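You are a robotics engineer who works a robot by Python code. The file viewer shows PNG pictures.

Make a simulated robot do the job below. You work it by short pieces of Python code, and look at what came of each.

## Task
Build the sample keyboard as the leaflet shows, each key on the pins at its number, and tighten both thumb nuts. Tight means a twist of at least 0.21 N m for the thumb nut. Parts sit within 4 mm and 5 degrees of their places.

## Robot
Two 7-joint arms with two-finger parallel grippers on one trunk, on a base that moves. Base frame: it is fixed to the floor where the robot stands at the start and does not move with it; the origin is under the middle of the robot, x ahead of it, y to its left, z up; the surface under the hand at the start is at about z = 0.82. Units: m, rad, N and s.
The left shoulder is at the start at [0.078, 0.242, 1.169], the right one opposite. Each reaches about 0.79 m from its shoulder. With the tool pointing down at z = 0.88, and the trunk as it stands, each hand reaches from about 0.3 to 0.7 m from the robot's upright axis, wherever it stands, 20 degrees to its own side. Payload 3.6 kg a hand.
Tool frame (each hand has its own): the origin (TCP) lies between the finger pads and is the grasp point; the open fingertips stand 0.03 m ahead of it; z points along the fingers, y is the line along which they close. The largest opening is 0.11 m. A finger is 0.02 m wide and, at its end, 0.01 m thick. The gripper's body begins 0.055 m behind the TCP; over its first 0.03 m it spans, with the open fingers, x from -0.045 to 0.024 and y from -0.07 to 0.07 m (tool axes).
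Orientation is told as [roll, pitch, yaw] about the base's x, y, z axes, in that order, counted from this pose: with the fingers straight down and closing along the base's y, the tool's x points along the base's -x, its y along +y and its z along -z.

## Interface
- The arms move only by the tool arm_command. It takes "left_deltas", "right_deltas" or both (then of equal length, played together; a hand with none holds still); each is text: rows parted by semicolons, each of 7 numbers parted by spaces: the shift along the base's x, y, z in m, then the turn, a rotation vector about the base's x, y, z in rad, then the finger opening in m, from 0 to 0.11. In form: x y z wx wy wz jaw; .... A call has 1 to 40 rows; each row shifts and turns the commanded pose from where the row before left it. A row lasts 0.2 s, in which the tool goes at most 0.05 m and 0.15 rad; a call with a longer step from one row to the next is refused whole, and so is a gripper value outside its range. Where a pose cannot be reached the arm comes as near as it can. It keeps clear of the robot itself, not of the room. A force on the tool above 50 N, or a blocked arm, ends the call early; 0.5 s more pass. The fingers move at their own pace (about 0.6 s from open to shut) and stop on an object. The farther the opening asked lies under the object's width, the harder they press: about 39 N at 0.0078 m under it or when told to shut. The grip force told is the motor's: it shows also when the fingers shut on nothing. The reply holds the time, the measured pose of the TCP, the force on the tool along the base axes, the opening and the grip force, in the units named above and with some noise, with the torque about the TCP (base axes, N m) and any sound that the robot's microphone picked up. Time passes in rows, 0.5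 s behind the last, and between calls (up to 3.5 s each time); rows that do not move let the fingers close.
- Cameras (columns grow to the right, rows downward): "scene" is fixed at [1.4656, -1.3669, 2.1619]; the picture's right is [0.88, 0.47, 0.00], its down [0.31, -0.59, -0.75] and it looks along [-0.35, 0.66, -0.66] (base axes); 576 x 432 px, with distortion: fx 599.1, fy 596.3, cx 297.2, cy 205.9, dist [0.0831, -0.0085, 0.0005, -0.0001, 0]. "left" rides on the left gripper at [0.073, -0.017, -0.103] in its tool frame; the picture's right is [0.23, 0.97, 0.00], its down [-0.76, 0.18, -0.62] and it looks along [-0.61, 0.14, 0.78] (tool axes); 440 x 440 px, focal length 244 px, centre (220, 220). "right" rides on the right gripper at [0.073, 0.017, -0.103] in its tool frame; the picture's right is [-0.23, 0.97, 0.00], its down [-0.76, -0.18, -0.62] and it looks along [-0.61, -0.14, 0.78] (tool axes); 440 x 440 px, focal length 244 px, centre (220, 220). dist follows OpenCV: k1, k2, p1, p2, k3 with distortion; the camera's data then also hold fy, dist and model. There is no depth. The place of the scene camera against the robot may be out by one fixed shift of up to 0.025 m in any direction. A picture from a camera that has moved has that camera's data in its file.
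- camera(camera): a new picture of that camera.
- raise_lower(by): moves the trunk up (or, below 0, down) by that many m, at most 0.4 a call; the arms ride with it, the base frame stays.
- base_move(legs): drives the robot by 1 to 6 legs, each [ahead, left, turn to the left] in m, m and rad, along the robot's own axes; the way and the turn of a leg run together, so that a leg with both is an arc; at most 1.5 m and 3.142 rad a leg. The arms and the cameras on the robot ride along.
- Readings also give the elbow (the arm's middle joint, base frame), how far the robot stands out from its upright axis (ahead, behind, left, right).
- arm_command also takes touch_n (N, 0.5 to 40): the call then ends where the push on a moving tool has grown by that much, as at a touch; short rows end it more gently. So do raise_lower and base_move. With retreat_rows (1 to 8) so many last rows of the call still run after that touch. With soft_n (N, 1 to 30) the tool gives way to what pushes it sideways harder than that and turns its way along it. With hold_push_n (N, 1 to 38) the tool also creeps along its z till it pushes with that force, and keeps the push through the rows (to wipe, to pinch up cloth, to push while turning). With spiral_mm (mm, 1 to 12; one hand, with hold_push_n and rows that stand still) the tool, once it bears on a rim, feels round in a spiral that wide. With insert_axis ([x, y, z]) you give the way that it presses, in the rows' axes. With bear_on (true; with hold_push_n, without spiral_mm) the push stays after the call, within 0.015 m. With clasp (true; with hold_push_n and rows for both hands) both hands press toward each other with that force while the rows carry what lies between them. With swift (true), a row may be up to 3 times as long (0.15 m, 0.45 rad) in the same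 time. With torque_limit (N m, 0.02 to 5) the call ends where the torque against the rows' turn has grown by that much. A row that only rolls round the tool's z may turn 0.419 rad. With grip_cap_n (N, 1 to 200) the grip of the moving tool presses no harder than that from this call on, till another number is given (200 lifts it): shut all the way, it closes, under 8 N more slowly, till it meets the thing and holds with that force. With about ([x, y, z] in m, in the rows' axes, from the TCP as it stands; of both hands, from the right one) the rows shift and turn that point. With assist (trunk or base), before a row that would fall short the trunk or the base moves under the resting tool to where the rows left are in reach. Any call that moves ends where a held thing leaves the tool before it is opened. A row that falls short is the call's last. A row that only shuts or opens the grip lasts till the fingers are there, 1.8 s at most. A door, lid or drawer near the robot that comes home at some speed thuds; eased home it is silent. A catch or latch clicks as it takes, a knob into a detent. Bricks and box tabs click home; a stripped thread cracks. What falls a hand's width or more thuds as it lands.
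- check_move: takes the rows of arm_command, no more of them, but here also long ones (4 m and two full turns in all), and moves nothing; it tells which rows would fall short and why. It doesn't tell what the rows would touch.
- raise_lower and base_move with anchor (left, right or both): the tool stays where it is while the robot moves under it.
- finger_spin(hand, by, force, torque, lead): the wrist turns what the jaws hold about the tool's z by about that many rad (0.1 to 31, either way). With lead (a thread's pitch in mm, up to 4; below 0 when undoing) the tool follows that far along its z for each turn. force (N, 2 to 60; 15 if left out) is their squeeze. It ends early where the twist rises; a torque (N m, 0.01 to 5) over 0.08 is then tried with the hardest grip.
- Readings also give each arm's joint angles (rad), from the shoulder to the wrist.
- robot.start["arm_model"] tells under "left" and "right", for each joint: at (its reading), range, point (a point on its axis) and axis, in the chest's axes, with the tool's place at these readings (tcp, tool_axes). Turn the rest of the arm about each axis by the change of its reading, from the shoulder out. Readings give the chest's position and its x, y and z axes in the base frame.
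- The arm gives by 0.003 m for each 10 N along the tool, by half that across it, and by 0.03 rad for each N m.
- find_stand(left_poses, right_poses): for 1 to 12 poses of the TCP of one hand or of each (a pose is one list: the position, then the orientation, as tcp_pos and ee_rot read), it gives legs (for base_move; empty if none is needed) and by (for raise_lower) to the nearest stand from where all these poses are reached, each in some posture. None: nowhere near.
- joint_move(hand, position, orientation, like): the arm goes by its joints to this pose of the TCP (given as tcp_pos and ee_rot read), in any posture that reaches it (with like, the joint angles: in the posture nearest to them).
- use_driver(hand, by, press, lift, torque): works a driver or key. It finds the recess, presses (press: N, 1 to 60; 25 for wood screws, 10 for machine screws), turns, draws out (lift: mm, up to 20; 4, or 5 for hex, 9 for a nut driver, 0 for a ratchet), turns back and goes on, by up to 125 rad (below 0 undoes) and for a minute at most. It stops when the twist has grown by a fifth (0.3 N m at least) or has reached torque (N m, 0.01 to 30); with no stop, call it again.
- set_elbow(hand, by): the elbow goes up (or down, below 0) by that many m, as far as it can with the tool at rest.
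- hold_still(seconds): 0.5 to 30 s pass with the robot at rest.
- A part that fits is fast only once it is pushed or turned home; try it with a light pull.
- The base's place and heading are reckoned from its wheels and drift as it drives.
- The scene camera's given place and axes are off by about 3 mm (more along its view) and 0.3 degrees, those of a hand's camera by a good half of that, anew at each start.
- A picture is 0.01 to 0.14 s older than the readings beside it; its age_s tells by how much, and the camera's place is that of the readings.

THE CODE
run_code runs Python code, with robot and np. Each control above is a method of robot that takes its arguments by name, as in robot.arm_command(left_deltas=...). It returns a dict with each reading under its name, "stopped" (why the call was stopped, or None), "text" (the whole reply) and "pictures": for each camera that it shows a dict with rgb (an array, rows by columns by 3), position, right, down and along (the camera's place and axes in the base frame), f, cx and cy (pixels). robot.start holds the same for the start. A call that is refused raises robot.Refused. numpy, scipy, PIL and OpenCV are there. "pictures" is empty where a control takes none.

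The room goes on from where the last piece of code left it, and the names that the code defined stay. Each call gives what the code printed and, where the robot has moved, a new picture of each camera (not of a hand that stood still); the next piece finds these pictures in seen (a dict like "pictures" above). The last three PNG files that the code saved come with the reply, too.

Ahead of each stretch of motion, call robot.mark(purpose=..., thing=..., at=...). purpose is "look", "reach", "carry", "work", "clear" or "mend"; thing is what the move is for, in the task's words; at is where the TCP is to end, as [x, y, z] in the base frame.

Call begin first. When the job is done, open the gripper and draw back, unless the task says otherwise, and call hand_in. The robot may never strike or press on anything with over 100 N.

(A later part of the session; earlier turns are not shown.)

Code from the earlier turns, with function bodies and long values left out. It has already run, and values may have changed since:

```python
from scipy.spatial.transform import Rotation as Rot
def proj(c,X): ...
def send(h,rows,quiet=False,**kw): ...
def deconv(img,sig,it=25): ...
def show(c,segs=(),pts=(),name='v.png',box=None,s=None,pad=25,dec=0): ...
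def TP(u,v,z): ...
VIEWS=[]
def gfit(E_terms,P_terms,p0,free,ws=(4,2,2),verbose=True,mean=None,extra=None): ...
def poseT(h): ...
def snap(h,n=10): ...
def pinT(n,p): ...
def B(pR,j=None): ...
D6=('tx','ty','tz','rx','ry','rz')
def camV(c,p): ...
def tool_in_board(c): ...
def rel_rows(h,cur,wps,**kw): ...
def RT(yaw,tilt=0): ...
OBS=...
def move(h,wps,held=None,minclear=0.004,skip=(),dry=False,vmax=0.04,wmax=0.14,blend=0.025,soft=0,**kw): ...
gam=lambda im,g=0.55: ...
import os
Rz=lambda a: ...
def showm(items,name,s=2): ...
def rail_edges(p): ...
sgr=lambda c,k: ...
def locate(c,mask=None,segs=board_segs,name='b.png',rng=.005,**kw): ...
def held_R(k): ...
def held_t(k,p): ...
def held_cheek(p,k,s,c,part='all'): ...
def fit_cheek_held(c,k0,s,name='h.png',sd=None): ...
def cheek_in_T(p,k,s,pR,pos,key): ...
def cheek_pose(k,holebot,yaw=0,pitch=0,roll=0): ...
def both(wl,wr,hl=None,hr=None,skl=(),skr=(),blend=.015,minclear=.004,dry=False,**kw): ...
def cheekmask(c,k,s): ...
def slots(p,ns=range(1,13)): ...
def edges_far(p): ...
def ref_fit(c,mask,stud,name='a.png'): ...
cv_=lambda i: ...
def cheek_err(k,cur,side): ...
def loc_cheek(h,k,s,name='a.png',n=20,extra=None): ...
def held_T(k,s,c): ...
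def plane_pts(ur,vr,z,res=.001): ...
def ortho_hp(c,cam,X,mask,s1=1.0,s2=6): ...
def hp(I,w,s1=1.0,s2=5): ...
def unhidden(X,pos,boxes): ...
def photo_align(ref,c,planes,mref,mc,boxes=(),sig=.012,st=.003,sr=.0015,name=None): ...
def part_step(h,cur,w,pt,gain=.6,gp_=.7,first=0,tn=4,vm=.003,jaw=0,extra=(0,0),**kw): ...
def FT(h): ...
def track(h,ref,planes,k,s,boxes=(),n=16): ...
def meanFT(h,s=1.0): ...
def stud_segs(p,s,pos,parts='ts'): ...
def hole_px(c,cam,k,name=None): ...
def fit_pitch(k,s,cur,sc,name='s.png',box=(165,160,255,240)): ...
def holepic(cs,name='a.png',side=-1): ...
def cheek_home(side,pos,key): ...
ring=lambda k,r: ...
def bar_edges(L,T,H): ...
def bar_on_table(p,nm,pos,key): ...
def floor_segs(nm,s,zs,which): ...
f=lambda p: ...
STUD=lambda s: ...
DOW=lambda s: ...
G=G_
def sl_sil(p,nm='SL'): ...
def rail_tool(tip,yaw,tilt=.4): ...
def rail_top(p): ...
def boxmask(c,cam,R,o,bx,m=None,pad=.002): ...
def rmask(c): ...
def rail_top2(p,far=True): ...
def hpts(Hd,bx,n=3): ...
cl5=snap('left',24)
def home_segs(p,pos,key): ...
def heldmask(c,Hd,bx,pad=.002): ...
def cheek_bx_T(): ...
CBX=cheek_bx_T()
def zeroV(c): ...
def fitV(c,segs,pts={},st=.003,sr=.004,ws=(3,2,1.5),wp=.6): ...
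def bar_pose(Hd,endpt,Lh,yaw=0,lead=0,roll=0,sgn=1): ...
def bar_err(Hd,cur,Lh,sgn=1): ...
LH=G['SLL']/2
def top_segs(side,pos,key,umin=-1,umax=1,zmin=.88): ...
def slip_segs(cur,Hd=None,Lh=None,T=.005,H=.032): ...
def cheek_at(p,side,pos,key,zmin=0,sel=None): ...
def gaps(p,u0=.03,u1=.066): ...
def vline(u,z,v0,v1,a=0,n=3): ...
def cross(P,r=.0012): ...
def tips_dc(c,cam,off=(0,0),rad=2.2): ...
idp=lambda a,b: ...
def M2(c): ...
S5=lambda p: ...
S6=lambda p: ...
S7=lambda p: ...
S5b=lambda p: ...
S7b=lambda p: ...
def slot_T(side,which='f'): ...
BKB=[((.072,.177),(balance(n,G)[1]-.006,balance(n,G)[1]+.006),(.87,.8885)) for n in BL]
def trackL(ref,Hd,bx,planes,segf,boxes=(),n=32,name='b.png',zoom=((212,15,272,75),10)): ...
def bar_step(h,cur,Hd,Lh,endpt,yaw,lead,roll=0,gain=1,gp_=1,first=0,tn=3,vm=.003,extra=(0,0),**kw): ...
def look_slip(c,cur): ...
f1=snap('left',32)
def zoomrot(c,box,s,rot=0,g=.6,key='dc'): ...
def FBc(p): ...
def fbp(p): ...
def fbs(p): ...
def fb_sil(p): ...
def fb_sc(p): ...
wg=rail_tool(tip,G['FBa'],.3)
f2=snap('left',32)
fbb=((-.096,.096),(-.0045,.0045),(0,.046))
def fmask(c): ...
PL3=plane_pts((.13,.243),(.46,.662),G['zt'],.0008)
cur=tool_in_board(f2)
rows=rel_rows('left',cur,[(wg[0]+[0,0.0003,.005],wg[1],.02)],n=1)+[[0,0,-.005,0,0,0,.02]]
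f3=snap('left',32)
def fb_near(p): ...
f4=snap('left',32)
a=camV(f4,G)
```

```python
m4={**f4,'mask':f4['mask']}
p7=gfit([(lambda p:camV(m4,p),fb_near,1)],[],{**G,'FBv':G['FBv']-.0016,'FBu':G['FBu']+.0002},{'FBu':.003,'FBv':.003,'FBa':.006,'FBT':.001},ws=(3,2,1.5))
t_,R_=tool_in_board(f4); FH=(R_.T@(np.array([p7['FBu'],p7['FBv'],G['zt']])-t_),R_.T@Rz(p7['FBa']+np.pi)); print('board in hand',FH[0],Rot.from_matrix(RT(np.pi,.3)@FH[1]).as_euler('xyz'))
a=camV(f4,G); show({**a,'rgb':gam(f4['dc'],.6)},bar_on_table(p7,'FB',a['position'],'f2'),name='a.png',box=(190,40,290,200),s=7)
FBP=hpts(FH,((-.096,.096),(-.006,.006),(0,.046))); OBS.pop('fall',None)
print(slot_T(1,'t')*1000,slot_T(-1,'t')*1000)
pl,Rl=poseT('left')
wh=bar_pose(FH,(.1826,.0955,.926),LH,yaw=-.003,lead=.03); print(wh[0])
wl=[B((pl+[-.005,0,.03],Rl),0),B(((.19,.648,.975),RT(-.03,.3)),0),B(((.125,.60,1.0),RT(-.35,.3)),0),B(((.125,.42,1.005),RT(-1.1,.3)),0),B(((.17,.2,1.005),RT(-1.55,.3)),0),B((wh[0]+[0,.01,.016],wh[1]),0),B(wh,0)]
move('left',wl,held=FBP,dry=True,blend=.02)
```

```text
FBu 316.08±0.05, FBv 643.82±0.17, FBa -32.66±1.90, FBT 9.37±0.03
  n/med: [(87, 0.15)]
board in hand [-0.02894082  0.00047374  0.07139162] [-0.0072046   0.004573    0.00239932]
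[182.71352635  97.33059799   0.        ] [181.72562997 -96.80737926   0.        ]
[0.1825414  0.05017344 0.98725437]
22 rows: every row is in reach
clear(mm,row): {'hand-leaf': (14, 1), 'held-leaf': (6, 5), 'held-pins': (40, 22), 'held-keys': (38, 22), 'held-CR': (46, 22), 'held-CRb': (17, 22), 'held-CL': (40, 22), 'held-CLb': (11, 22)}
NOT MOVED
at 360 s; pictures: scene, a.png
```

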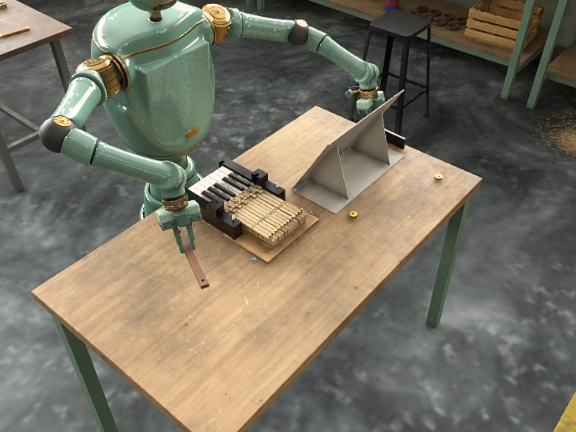

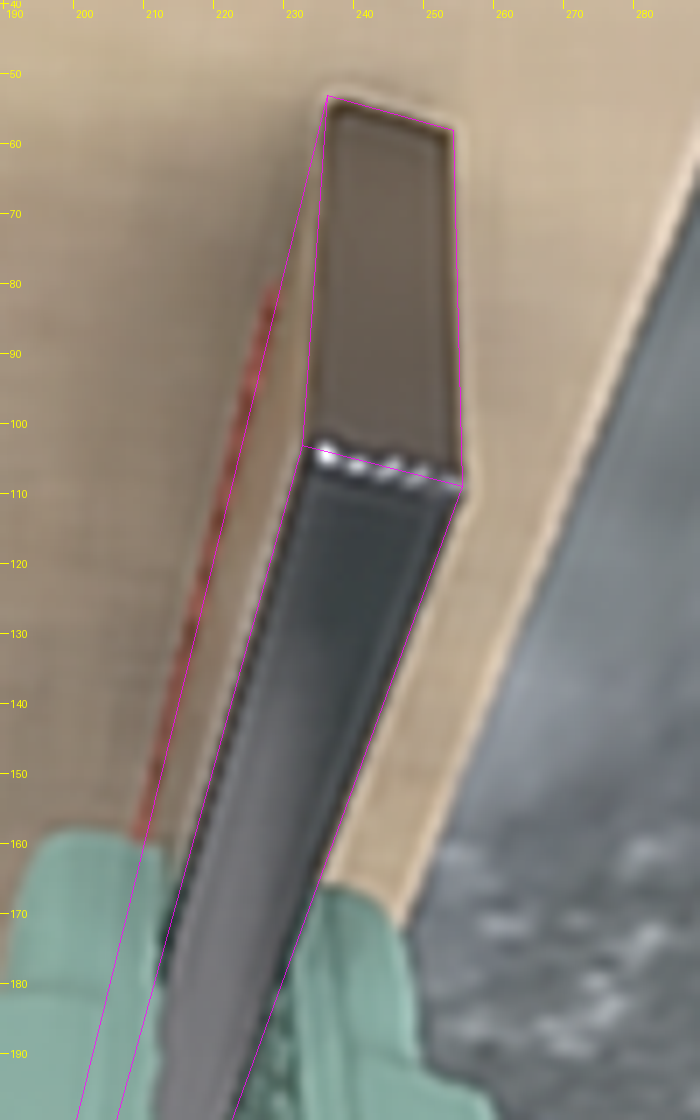

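```python
wl=[B((pl+[-.005,0.001,.03],Rl),0),B(((.17,.655,.985),RT(-.02,.3)),0),B(((.115,.635,1.005),RT(-.15,.3)),0),B(((.11,.44,1.008),RT(-1.05,.3)),0),B(((.17,.2,1.005),RT(-1.55,.3)),0),B((wh[0]+[0,.01,.016],wh[1]),0),B(wh,0)]
robot.mark(purpose='carry',thing='name board',at=TP(*bar_pose(FH,(.1826,.0955,.879),LH)[0]).tolist())
r=move('left',wl,held=FBP,blend=.02,minclear=.009)
if r:
    fbb2=((-.096,.096),(-.006,.006),(0,.046))
    g1=snap('left',32); g1['dc']=deconv(g1['flt'],1.0,12).astype(float); g1['mask2']=heldmask(g1,FH,fbb2); FT('left')
    for j,a_ in enumerate(D6): G['V%d'%g1['id']+a_]=[.0008,-.002,.001,0,0,0][j]
    a=camV(g1,G); show({**a,'rgb':gam(g1['dc'],.6)},cheek_at(G,1,a['position'],'g1')+cheek_at(G,-1,a['position'],'g1'),[pinT(i,G) for i in range(1,13)],name='a.png',box=(0,0,440,280),s=3)
```

```text
23 rows: every row is in reach
clear(mm,row): {'hand-leaf': (14, 1), 'held-leaf': (26, 1), 'held-pins': (40, 23), 'held-keys': (38, 23), 'held-CR': (46, 23), 'held-CRb': (17, 23), 'held-CL': (40, 23), 'held-CLb': (11, 23)}
left t 365.3 pos [0.5604, -0.0533, 0.988] rot [-0.002, -0.324, -1.921] F [-0.5, 0.4, -0.8] T [0.03, 0.03, -0.04] gap 0.0089 grip 38.7 stopped: None
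    left joints allow a turn about the tool's z of: [3.316, -3.665] | stops so far: 1, the hardest at 63 N
elbow [0.1  0.38 1.18] arm axis to leaflet 0.241 q [1.436, 0.3, -1.538, 1.696, 1.845, -1.478, 0.204]
view 155
force [-0.6  0.2 -0.8] torque [ 0.02  0.04 -0.04]
at 365 s; pictures: scene, left, a.png
```

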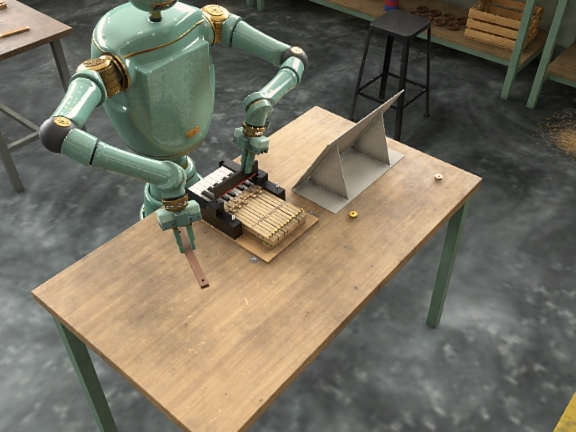

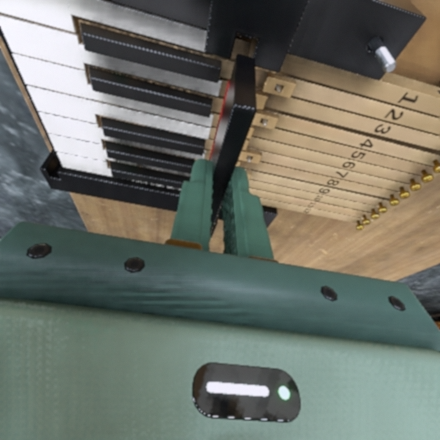

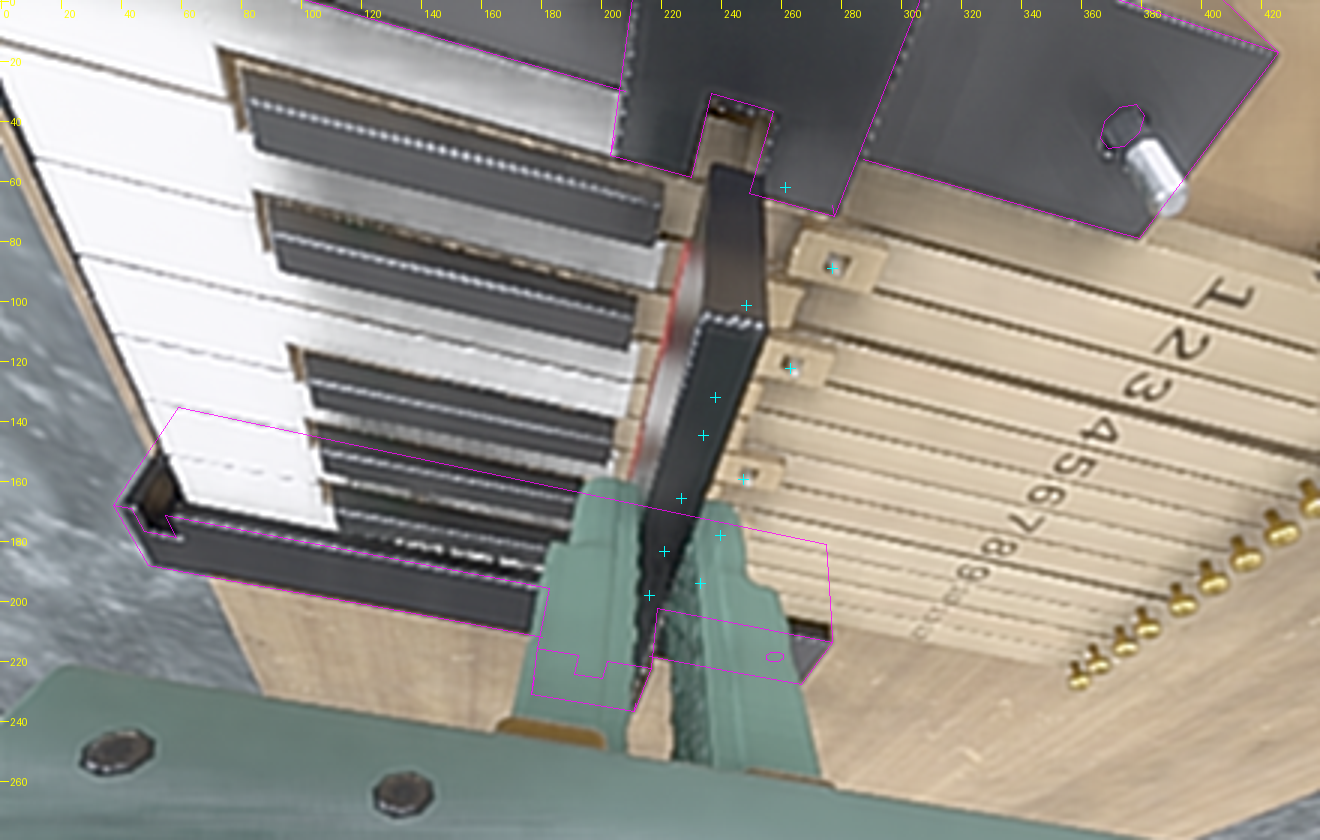

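```python
def fit_fb(c,key,ws=(2.5,1.5,1.2)):
    a=camV(c,G); pos=a['position']
    sg=cheek_at(G,1,pos,key,.88)+cheek_at(G,-1,pos,key,.88); sg=[s for s in sg if np.linalg.norm(s[1]-s[0])>.0035]
    tp={k:v for k,v in tips_dc(c,a).items() if k in(2,4,7)}
    a=fitV(c,sg,tp,st=.002,sr=.005,ws=ws,wp=.4); cur=tool_in_board(c); bar_err(FH,cur,LH)
    dc={**a,'flt':c['dc']}; fs=slip_segs(cur,FH,LH,.005,.046)
    showm([(dc,[],(215,20,275,85),9),(dc,sg+fs,(215,20,275,85),9)],'b.png'); os.remove('_t.png')
    show({**a,'rgb':gam(c['dc'],.6)},sg,[pinT(i,G) for i in tp],name='a.png',box=(0,0,440,280),s=3)
    return cur
cur=fit_fb(g1,'g1')
```

```text
V155tx 0.19±0.28, V155ty -1.23±0.28, V155tz 2.04±0.33, V155rx -0.36±1.82, V155ry 2.66±1.54, V155rz 1.05±0.74
  n/med: [(382, 0.37), (2, 0.54)]
near end [182.61  93.49 928.07] far end [182.7  -97.65 933.84] roll,lead,yaw [-2.2 30.2  0.4]
at 365 s; pictures: b.png, a.png
```

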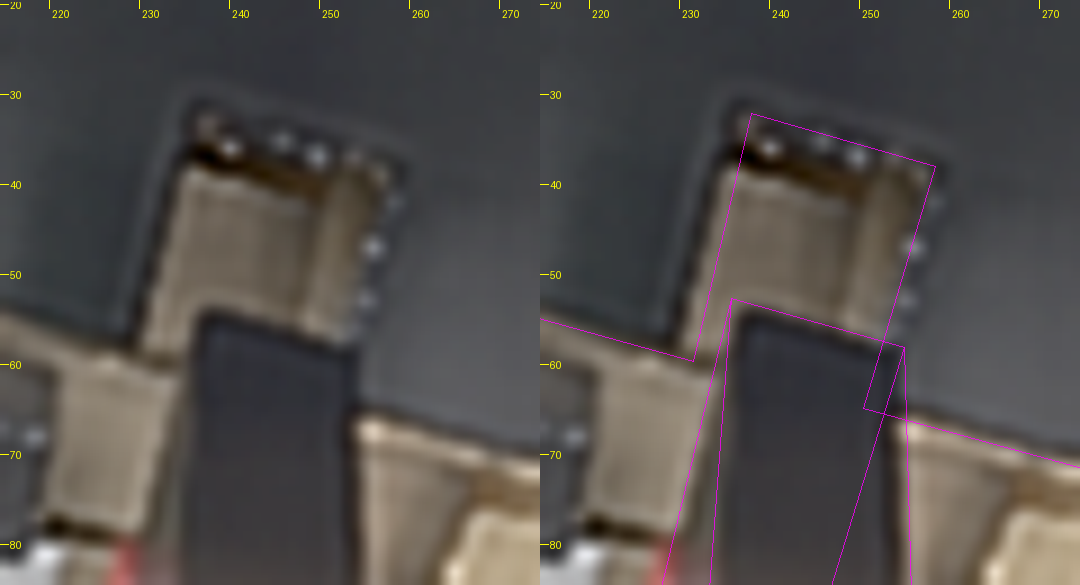

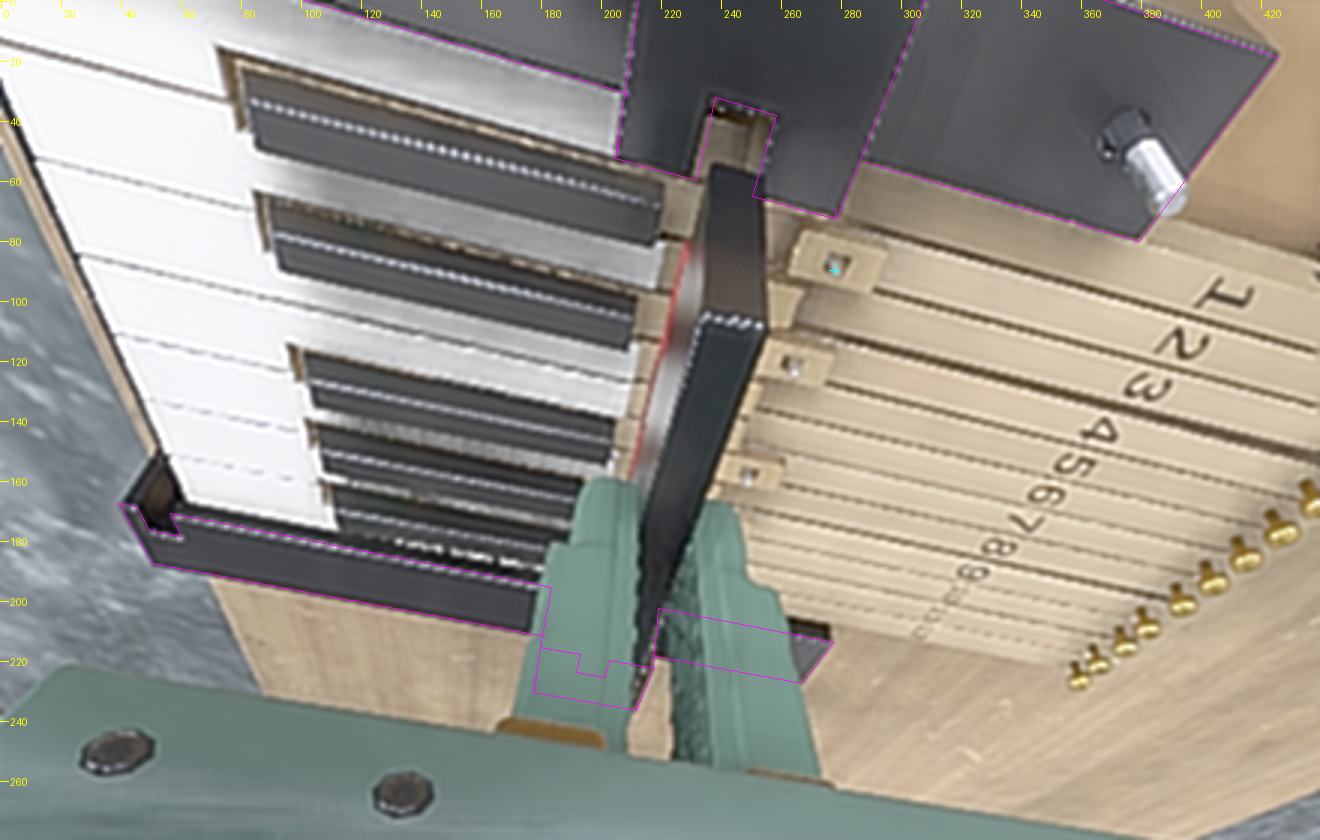

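```python
r=bar_step('left',cur,FH,LH,(.1822,.0957,.918),-.003,.028,gain=.6,gp_=.85,first=-.003,tn=3,vm=.004)
def snap_fb(prev):
    c=snap('left',32); c['dc']=deconv(c['flt'],1.0,12).astype(float); c['mask2']=heldmask(c,FH,fbb2); FT('left')
    for j,a_ in enumerate(D6): G['V%d'%c['id']+a_]=G['V%d'%prev['id']+a_] if j<3 else 0.
    G.update(photo_align(prev,c,[KB],prev['mask2'],c['mask2'],CBX+BKB,st=.003,sr=.004)); return c
KB=plane_pts((.026,.37),(-.082,.083),.8765,.001)
g2=snap_fb(g1); bar_err(FH,tool_in_board(g2),LH); cur=fit_fb(g2,'g2',ws=(1.5,1.2))
```

```text
left t 366.4 pos [0.5639, -0.052, 0.9785] rot [-0.002, -0.324, -1.921] F [-1.0, -0.4, -0.3] T [0.02, 0.0, 0.0] gap 0.0089 grip 38.7 stopped: None
    left joints allow a turn about the tool's z of: [3.142, -3.665] | stops so far: 1, the hardest at 63 N
view 156
force [-0.8 -0.7 -0.3] torque [0.02 0.01 0.  ]
photo [ 1.66  0.21 -0.22 -2.72  2.94  1.08] ± [0.16 0.07 0.11 0.38 0.5  0.35] n [28445] ncc [0.98]
near end [184.77  95.25 917.31] far end [184.83 -95.87 923.45] roll,lead,yaw [-1.8 32.2  0.3]
V156tx 1.28±0.25, V156ty -0.35±0.23, V156tz 0.57±0.28, V156rx 0.89±1.61, V156ry 3.41±1.42, V156rz 2.49±0.69
  n/med: [(427, 0.27), (4, 0.87)]
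near end [184.41  95.2  917.89] far end [184.74 -95.94 923.34] roll,lead,yaw [-1.3 28.5  1.7]
at 366 s; pictures: scene, left, b.png, a.png
```

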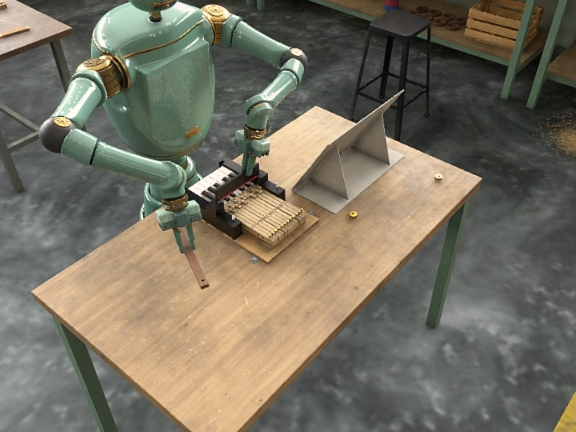

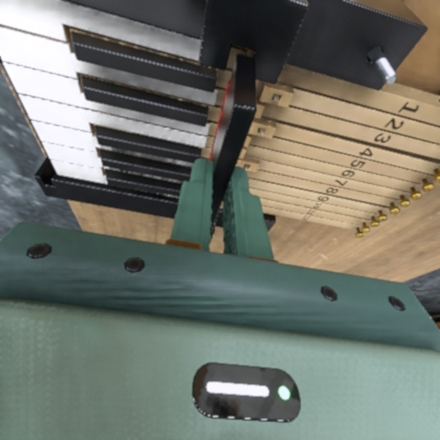

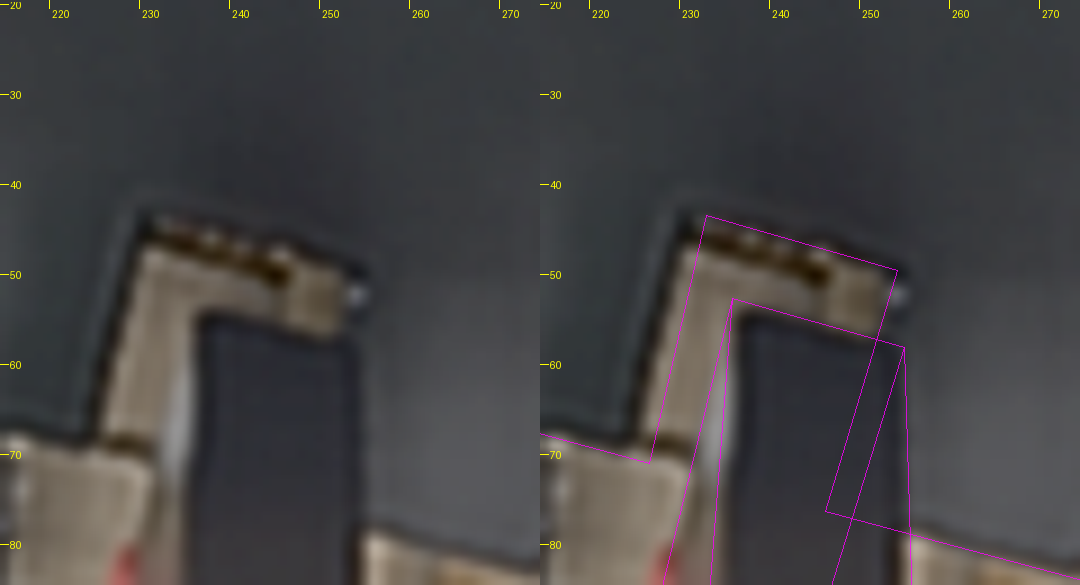

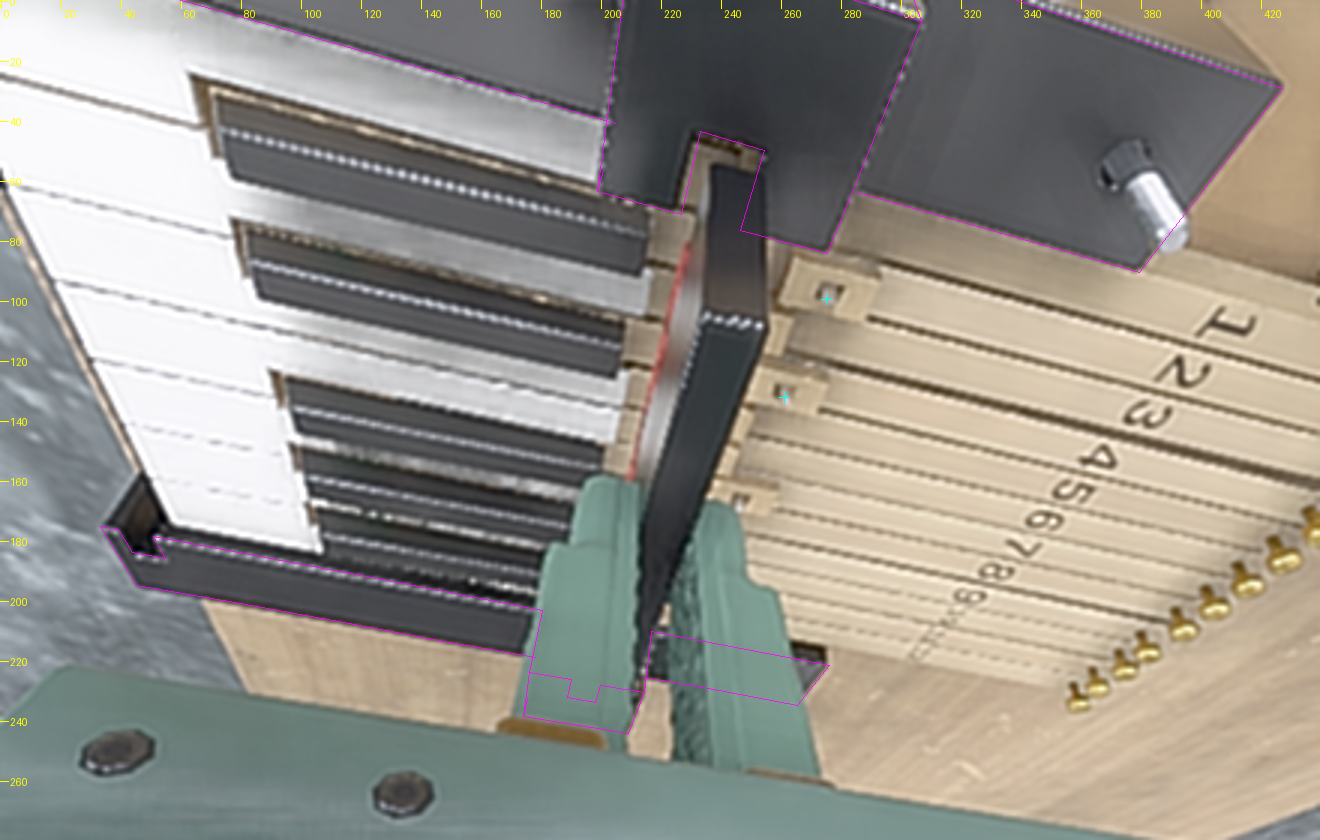

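```python
r=bar_step('left',cur,FH,LH,(.1821,.0957,.9162),-.003,.028,gain=.7,gp_=.8,first=-.001,tn=2.5,vm=.002)
g3=snap_fb(g2); bar_err(FH,tool_in_board(g3),LH); cur=fit_fb(g3,'g2',ws=(1.5,1.2)); os.remove('a.png')
```

```text
left t 367.2 pos [0.5605, -0.0491, 0.9763] rot [0.0, -0.323, -1.929] F [0.1, 0.2, -0.9] T [0.04, -0.03, 0.01] gap 0.0089 grip 38.8 stopped: None
    left joints allow a turn about the tool's z of: [3.142, -3.665] | stops so far: 1, the hardest at 63 N
view 157
force [ 0.   0.2 -0.9] torque [ 0.05 -0.01  0.01]
photo [ 1.61 -0.51  3.02 -1.41  2.41  2.71] ± [0.16 0.07 0.12 0.37 0.53 0.36] n [28051] ncc [0.98]
near end [182.04  95.88 916.99] far end [180.64 -95.28 922.36] roll,lead,yaw [-1.1 28.1 -7.3]
V157tx 1.71±0.25, V157ty -0.90±0.23, V157tz 3.40±0.30, V157rx 1.13±1.64, V157ry 3.79±1.45, V157rz 2.76±0.68
  n/med: [(426, 0.23), (4, 0.66)]
near end [181.96  95.84 917.22] far end [180.58 -95.33 922.1 ] roll,lead,yaw [ 0.3 25.6 -7.2]
at 367 s; pictures: scene, b.png
```

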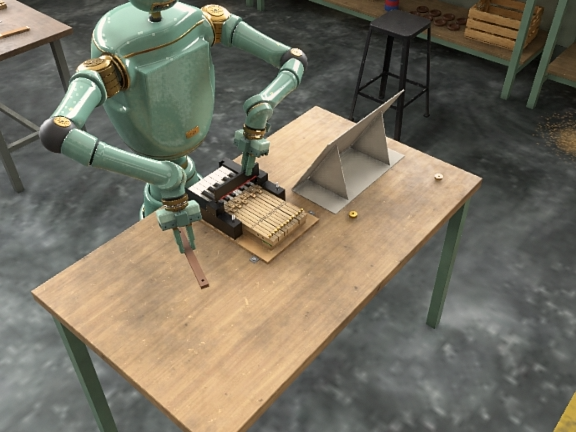

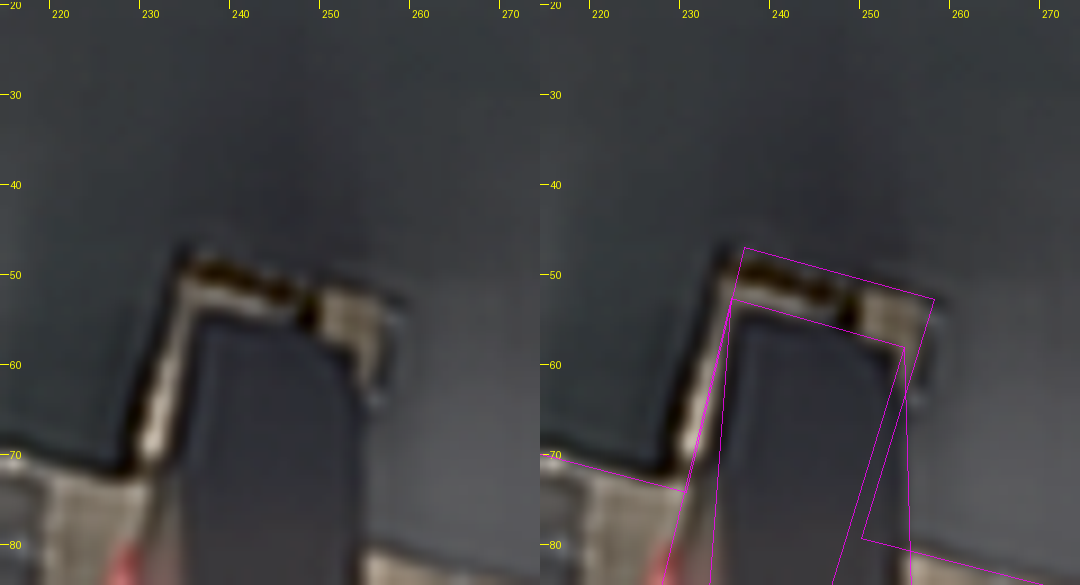

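```python
r=bar_step('left',cur,FH,LH,(.1820,.0958,.9112),-.0045,.028,gain=.5,gp_=.5,first=-.0008,tn=2.5,vm=.002)
g4=snap_fb(g3); bar_err(FH,tool_in_board(g4),LH); cur=fit_fb(g4,'g2',ws=(1.5,1.2)); os.remove('a.png')
```

```text
left t 368.4 pos [0.5597, -0.0505, 0.9725] rot [0.001, -0.324, -1.931] F [0.9, -0.1, 1.4] T [0.0, -0.06, -0.03] gap 0.0089 grip 39.2 stopped: None
    left joints allow a turn about the tool's z of: [3.142, -3.665] | stops so far: 1, the hardest at 63 N
view 158
force [0.9 0.2 1.4] torque [ 0.02 -0.06 -0.03]
photo [ 0.98 -1.21  3.15  3.98  4.62  2.82] ± [0.16 0.07 0.12 0.38 0.52 0.37] n [28428] ncc [0.98]
near end [181.34  95.47 911.6 ] far end [179.88 -95.68 916.77] roll,lead,yaw [-1.8 27.1 -7.6]
V158tx 1.11±0.23, V158ty -1.30±0.20, V158tz 2.98±0.27, V158rx 3.53±1.52, V158ry 4.52±1.36, V158rz 3.70±0.66
  n/med: [(448, 0.24), (4, 1.26)]
near end [181.53  95.33 911.45] far end [180.24 -95.82 916.71] roll,lead,yaw [-1.9 27.6 -6.7]
at 368 s; pictures: scene, left, b.png
```

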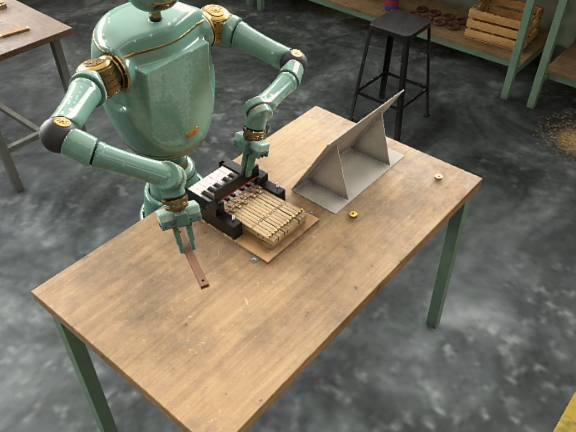

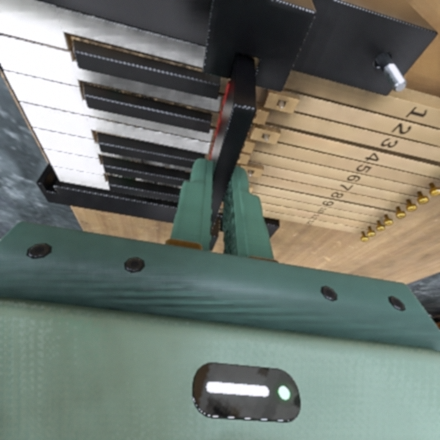

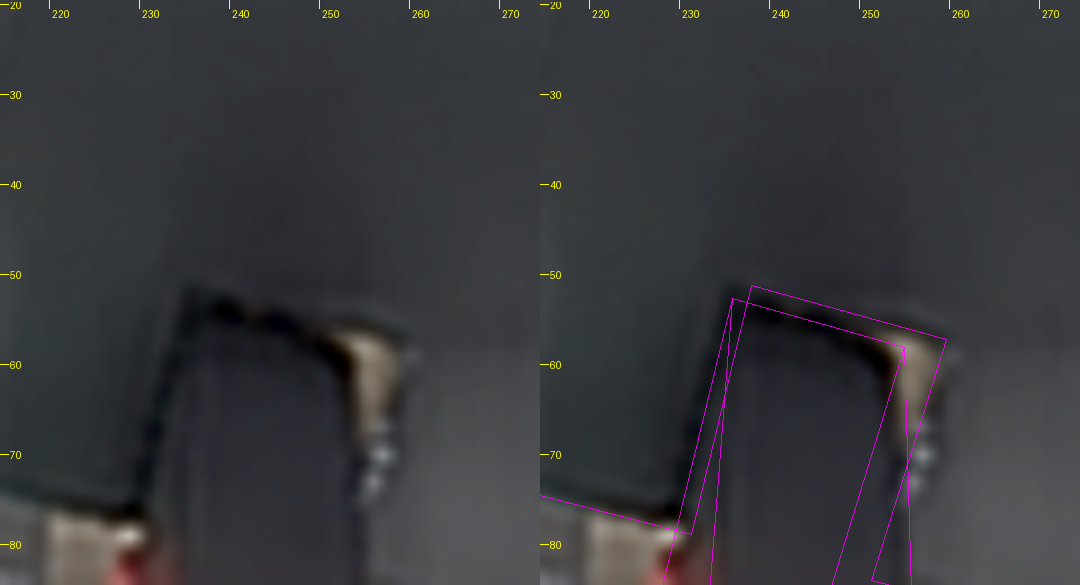

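```python
r=bar_step('left',cur,FH,LH,(.1820,.0957,.9055),-.0035,.024,gain=.8,gp_=.8,first=-.0005,tn=2,vm=.0015)
g5=snap_fb(g4); bar_err(FH,tool_in_board(g5),LH); cur=fit_fb(g5,'g2',ws=(1.5,1.2)); os.remove('a.png')
showm([({**camV(c_,G),'flt':c_['dc']},[],(205,45,275,175),5) for c_ in(g3,g4,g5)],'a.png'); os.remove('_t.png')
```

```text
left t 370.4 pos [0.5612, -0.0522, 0.9635] rot [-0.005, -0.32, -1.92] F [1.6, -1.2, -1.7] T [-0.02, -0.14, 0.05] gap 0.0089 grip 38.8 stopped: None
    left joints allow a turn about the tool's z of: [3.142, -3.665] | stops so far: 1, the hardest at 63 N
view 159
force [ 1.9 -0.6 -1.7] torque [ 0.03 -0.14  0.05]
photo [ 2.14 -1.47  1.72  1.6   5.91  4.24] ± [0.15 0.07 0.11 0.37 0.49 0.36] n [27984] ncc [0.98]
near end [181.2   95.64 904.42] far end [181.97 -95.54 908.43] roll,lead,yaw [ 4.6 21.   4. ]
V159tx 2.61±0.21, V159ty -1.60±0.18, V159tz 1.83±0.25, V159rx 2.27±1.43, V159ry 7.89±1.30, V159rz 4.08±0.65
  n/med: [(493, 0.25), (4, 1.5)]
near end [181.39  95.6  904.47] far end [182.13 -95.59 908.36] roll,lead,yaw [ 6.6 20.4  3.9]
at 370 s; pictures: scene, left, b.png, a.png
```

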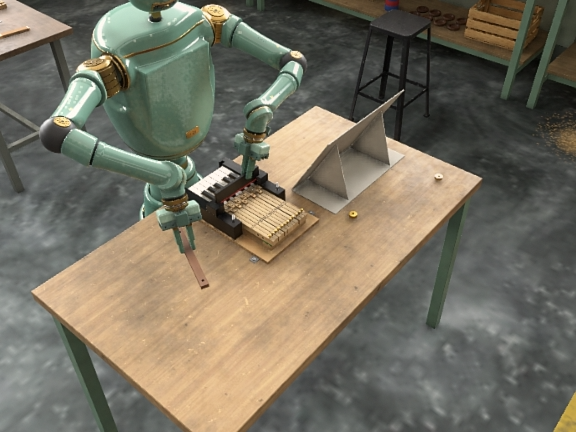

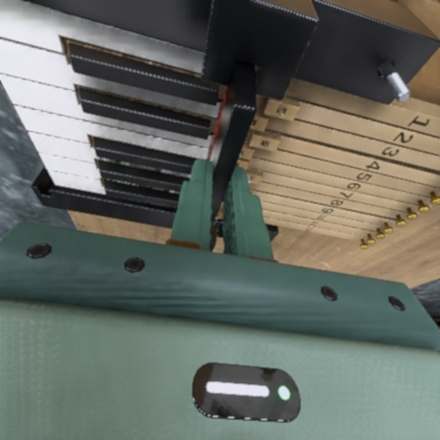

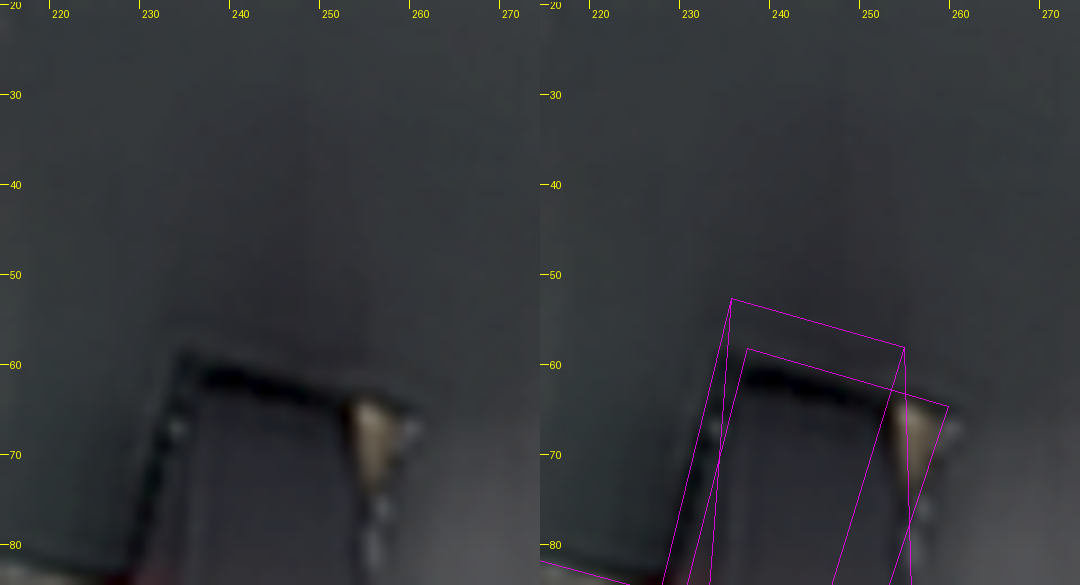

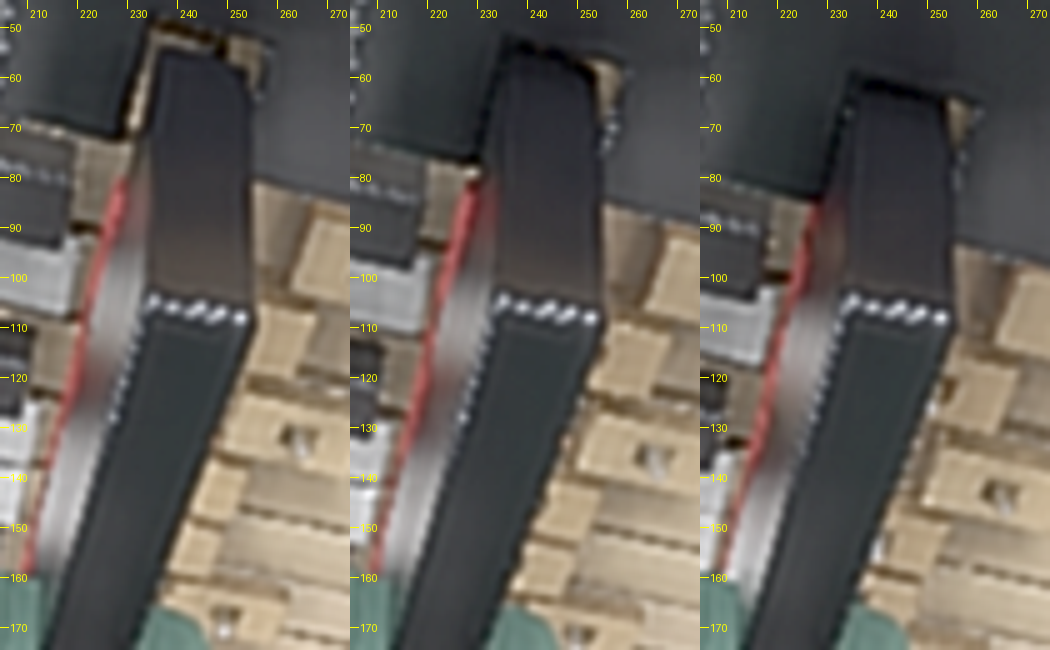

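```python
r=bar_step('left',cur,FH,LH,(.1822,.0957,.884),.001,.003,roll=.002,gain=.7,gp_=.8,first=-.003,tn=4,vm=.004)
g6=snap_fb(g5); bar_err(FH,tool_in_board(g6),LH); cur=fit_fb(g6,'g6',ws=(1.5,1.2)); os.remove('b.png')
```

```text
left t 372.0 pos [0.5615, -0.0521, 0.9426] rot [-0.003, -0.307, -1.927] F [1.1, 0.4, 0.6] T [0.02, -0.01, 0.08] gap 0.0089 grip 38.7 stopped: None
    left joints allow a turn about the tool's z of: [3.142, -3.665] | stops so far: 1, the hardest at 63 N
view 160
force [0.9 0.7 0.6] torque [ 0.02 -0.    0.08]
photo [ 1.63 -0.11  0.48 -3.34  6.58  1.66] ± [0.17 0.08 0.12 0.44 0.54 0.47] n [24808] ncc [0.97]
near end [182.67  95.45 882.67] far end [182.06 -95.78 885.11] roll,lead,yaw [ 1.9 12.8 -3.2]
V160tx 1.16±0.17, V160ty 0.03±0.13, V160tz 1.10±0.21, V160rx -3.99±1.25, V160ry 6.22±1.20, V160rz 4.38±0.63
  n/med: [(486, 0.18), (2, 1.6)]
near end [182.39  95.54 883.34] far end [182.3  -95.69 885.9 ] roll,lead,yaw [ 1.5 13.4 -0.5]
at 372 s; pictures: scene, left, a.png
```

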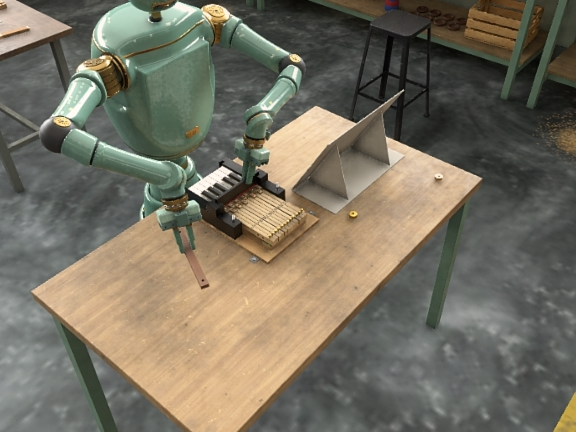

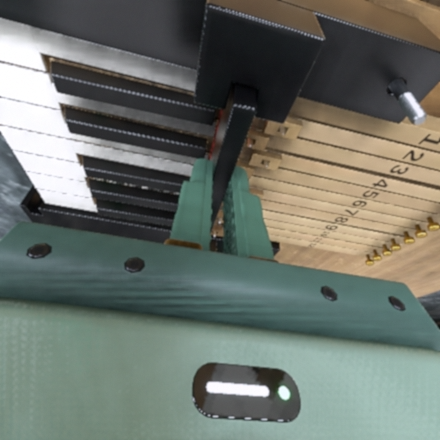

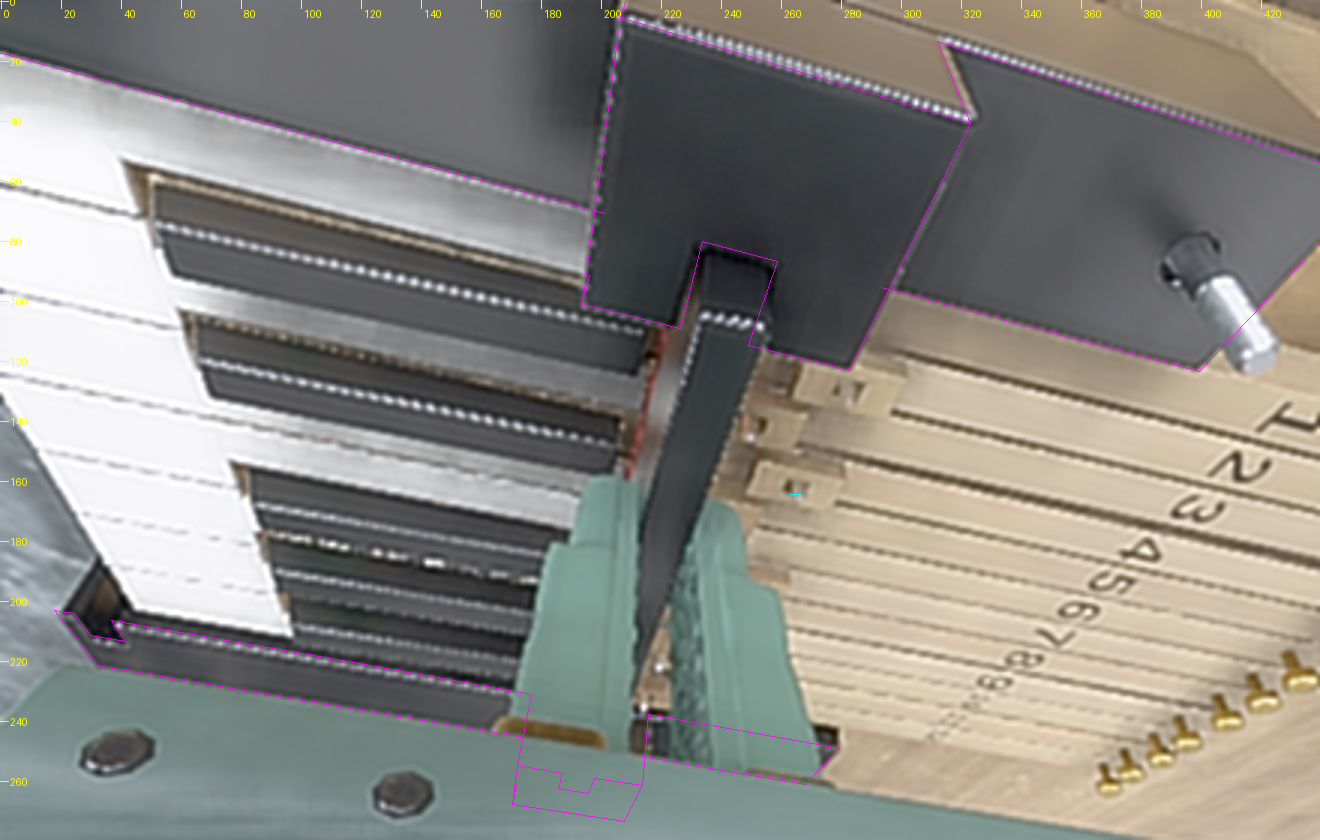

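```python
r=bar_step('left',cur,FH,LH,(.1823,.0956,.8755),-.001,.002,roll=.002,gain=.7,gp_=.5,first=-.001,tn=4,vm=.0015)
g7=snap_fb(g6); bar_err(FH,tool_in_board(g7),LH); cur=fit_fb(g7,'g6',ws=(1.5,1.2)); os.remove('b.png')
```

```text
left t 373.1 pos [0.5603, -0.0524, 0.9414] rot [-0.004, -0.306, -1.923] F [-0.4, 0.1, -0.1] T [-0.01, -0.03, 0.08] gap 0.0089 grip 38.9 stopped: stopped in row 3 (left hand): the force on the tool changed by as much as was asked; the commanded pose now lies on the row's line, as far along as the tool got
    left joints allow a turn about the tool's z of: [3.142, -3.665] | stops so far: 1, the hardest at 63 N | stopped in row 3 (left hand): the force on the tool changed by as much as was asked; the commanded pose now lies on the row's line, as far along as the tool got
view 161
force [-0.4 -0.  -0.1] torque [ 0.   -0.03  0.08]
photo [ 2.19 -1.29  2.83 -2.46  5.06  4.46] ± [0.13 0.07 0.11 0.38 0.45 0.39] n [24772] ncc [0.97]
near end [182.2   96.21 882.33] far end [182.27 -95.02 884.37] roll,lead,yaw [ 0.2 10.7  0.4]
V161tx 2.23±0.18, V161ty -1.11±0.12, V161tz 2.62±0.22, V161rx -4.10±1.26, V161ry 4.77±1.26, V161rz 4.54±0.66
  n/med: [(490, 0.18)]
near end [182.3   96.17 882.21] far end [182.38 -95.06 884.56] roll,lead,yaw [-0.1 12.3  0.4]
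at 373 s; pictures: scene, a.png
```

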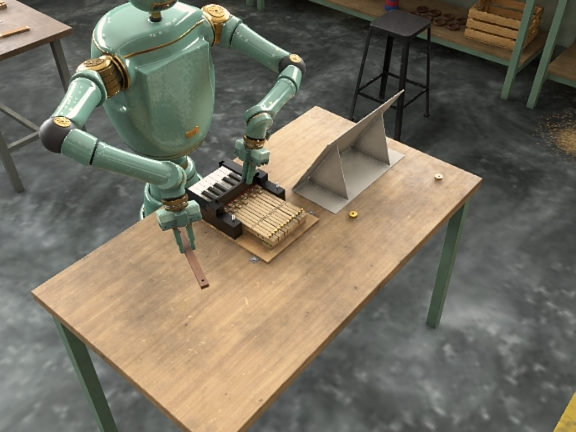

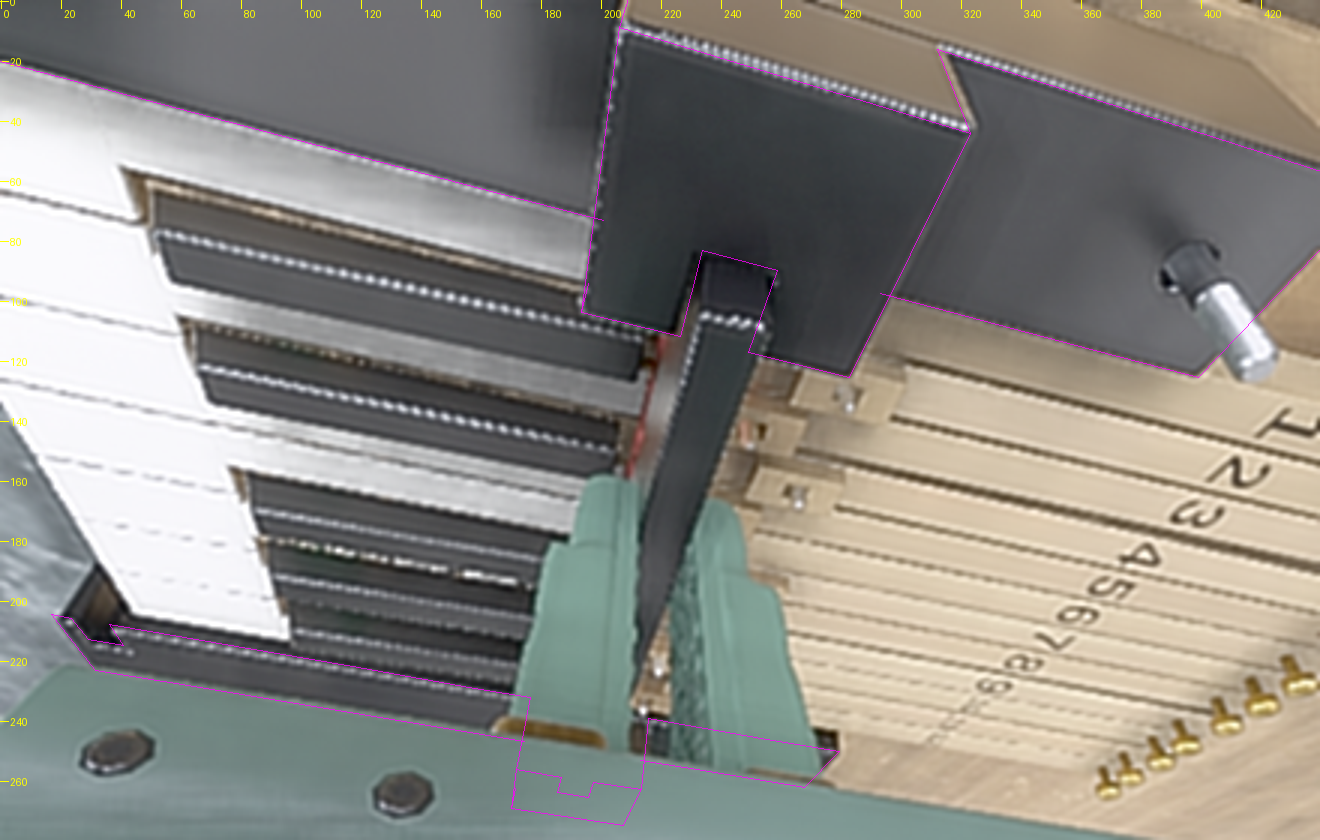

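```python
def floor_segs(side,zs):
    n='L' if side==1 else 'R'; o=np.array([G['c%su'%n],G['c%sv'%n],0]); R=Rz(G['c%sa'%n]); f=lambda x,y,z:o+R@[x,-side*y,z]
    w=G['cw']+G['cy_']; out=[(f(G['ct0'],w,.914),f(G['ct0'],w,.87)),(f(G['ct1'],w,.914),f(G['ct1'],w,.87))]
    for z in zs: out+=[(f(G['ct0']-.008,w,z),f(G['ct0']-.002,w,z)),(f(G['ct1']+.002,w,z),f(G['ct1']+.008,w,z))]
    return out
a5=camV(cl5,G)
its=[({**a5,'flt':np.clip(cl5['dc']*1.5,0,255)},[],(272,208,312,258),12),({**a5,'flt':np.clip(cl5['dc']*1.5,0,255)},floor_segs(-1,(.878,.882,.886)),(272,208,312,258),12)]
showm(its,'a.png'); os.remove('_t.png')
P=np.array([.1824,-.0843,.882])
for c in VIEWS[109:]:
    cam=camV(c,G); uv=proj(cam,P)[0]
    if 0<uv[0]<440 and 0<uv[1]<440 and c['mask'][int(uv[1]),int(uv[0])] and cam['position'][1]>-.07: print(c['id'],c['hand'],uv.round(),cam['position'].round(3))
```

```text
109 left [249. 145.] [ 0.265 -0.033  1.116]
124 right [366. 107.] [0.269 0.031 1.118]
141 left [290. 225.] [0.057 0.071 1.098]
at 373 s; pictures: a.png
```

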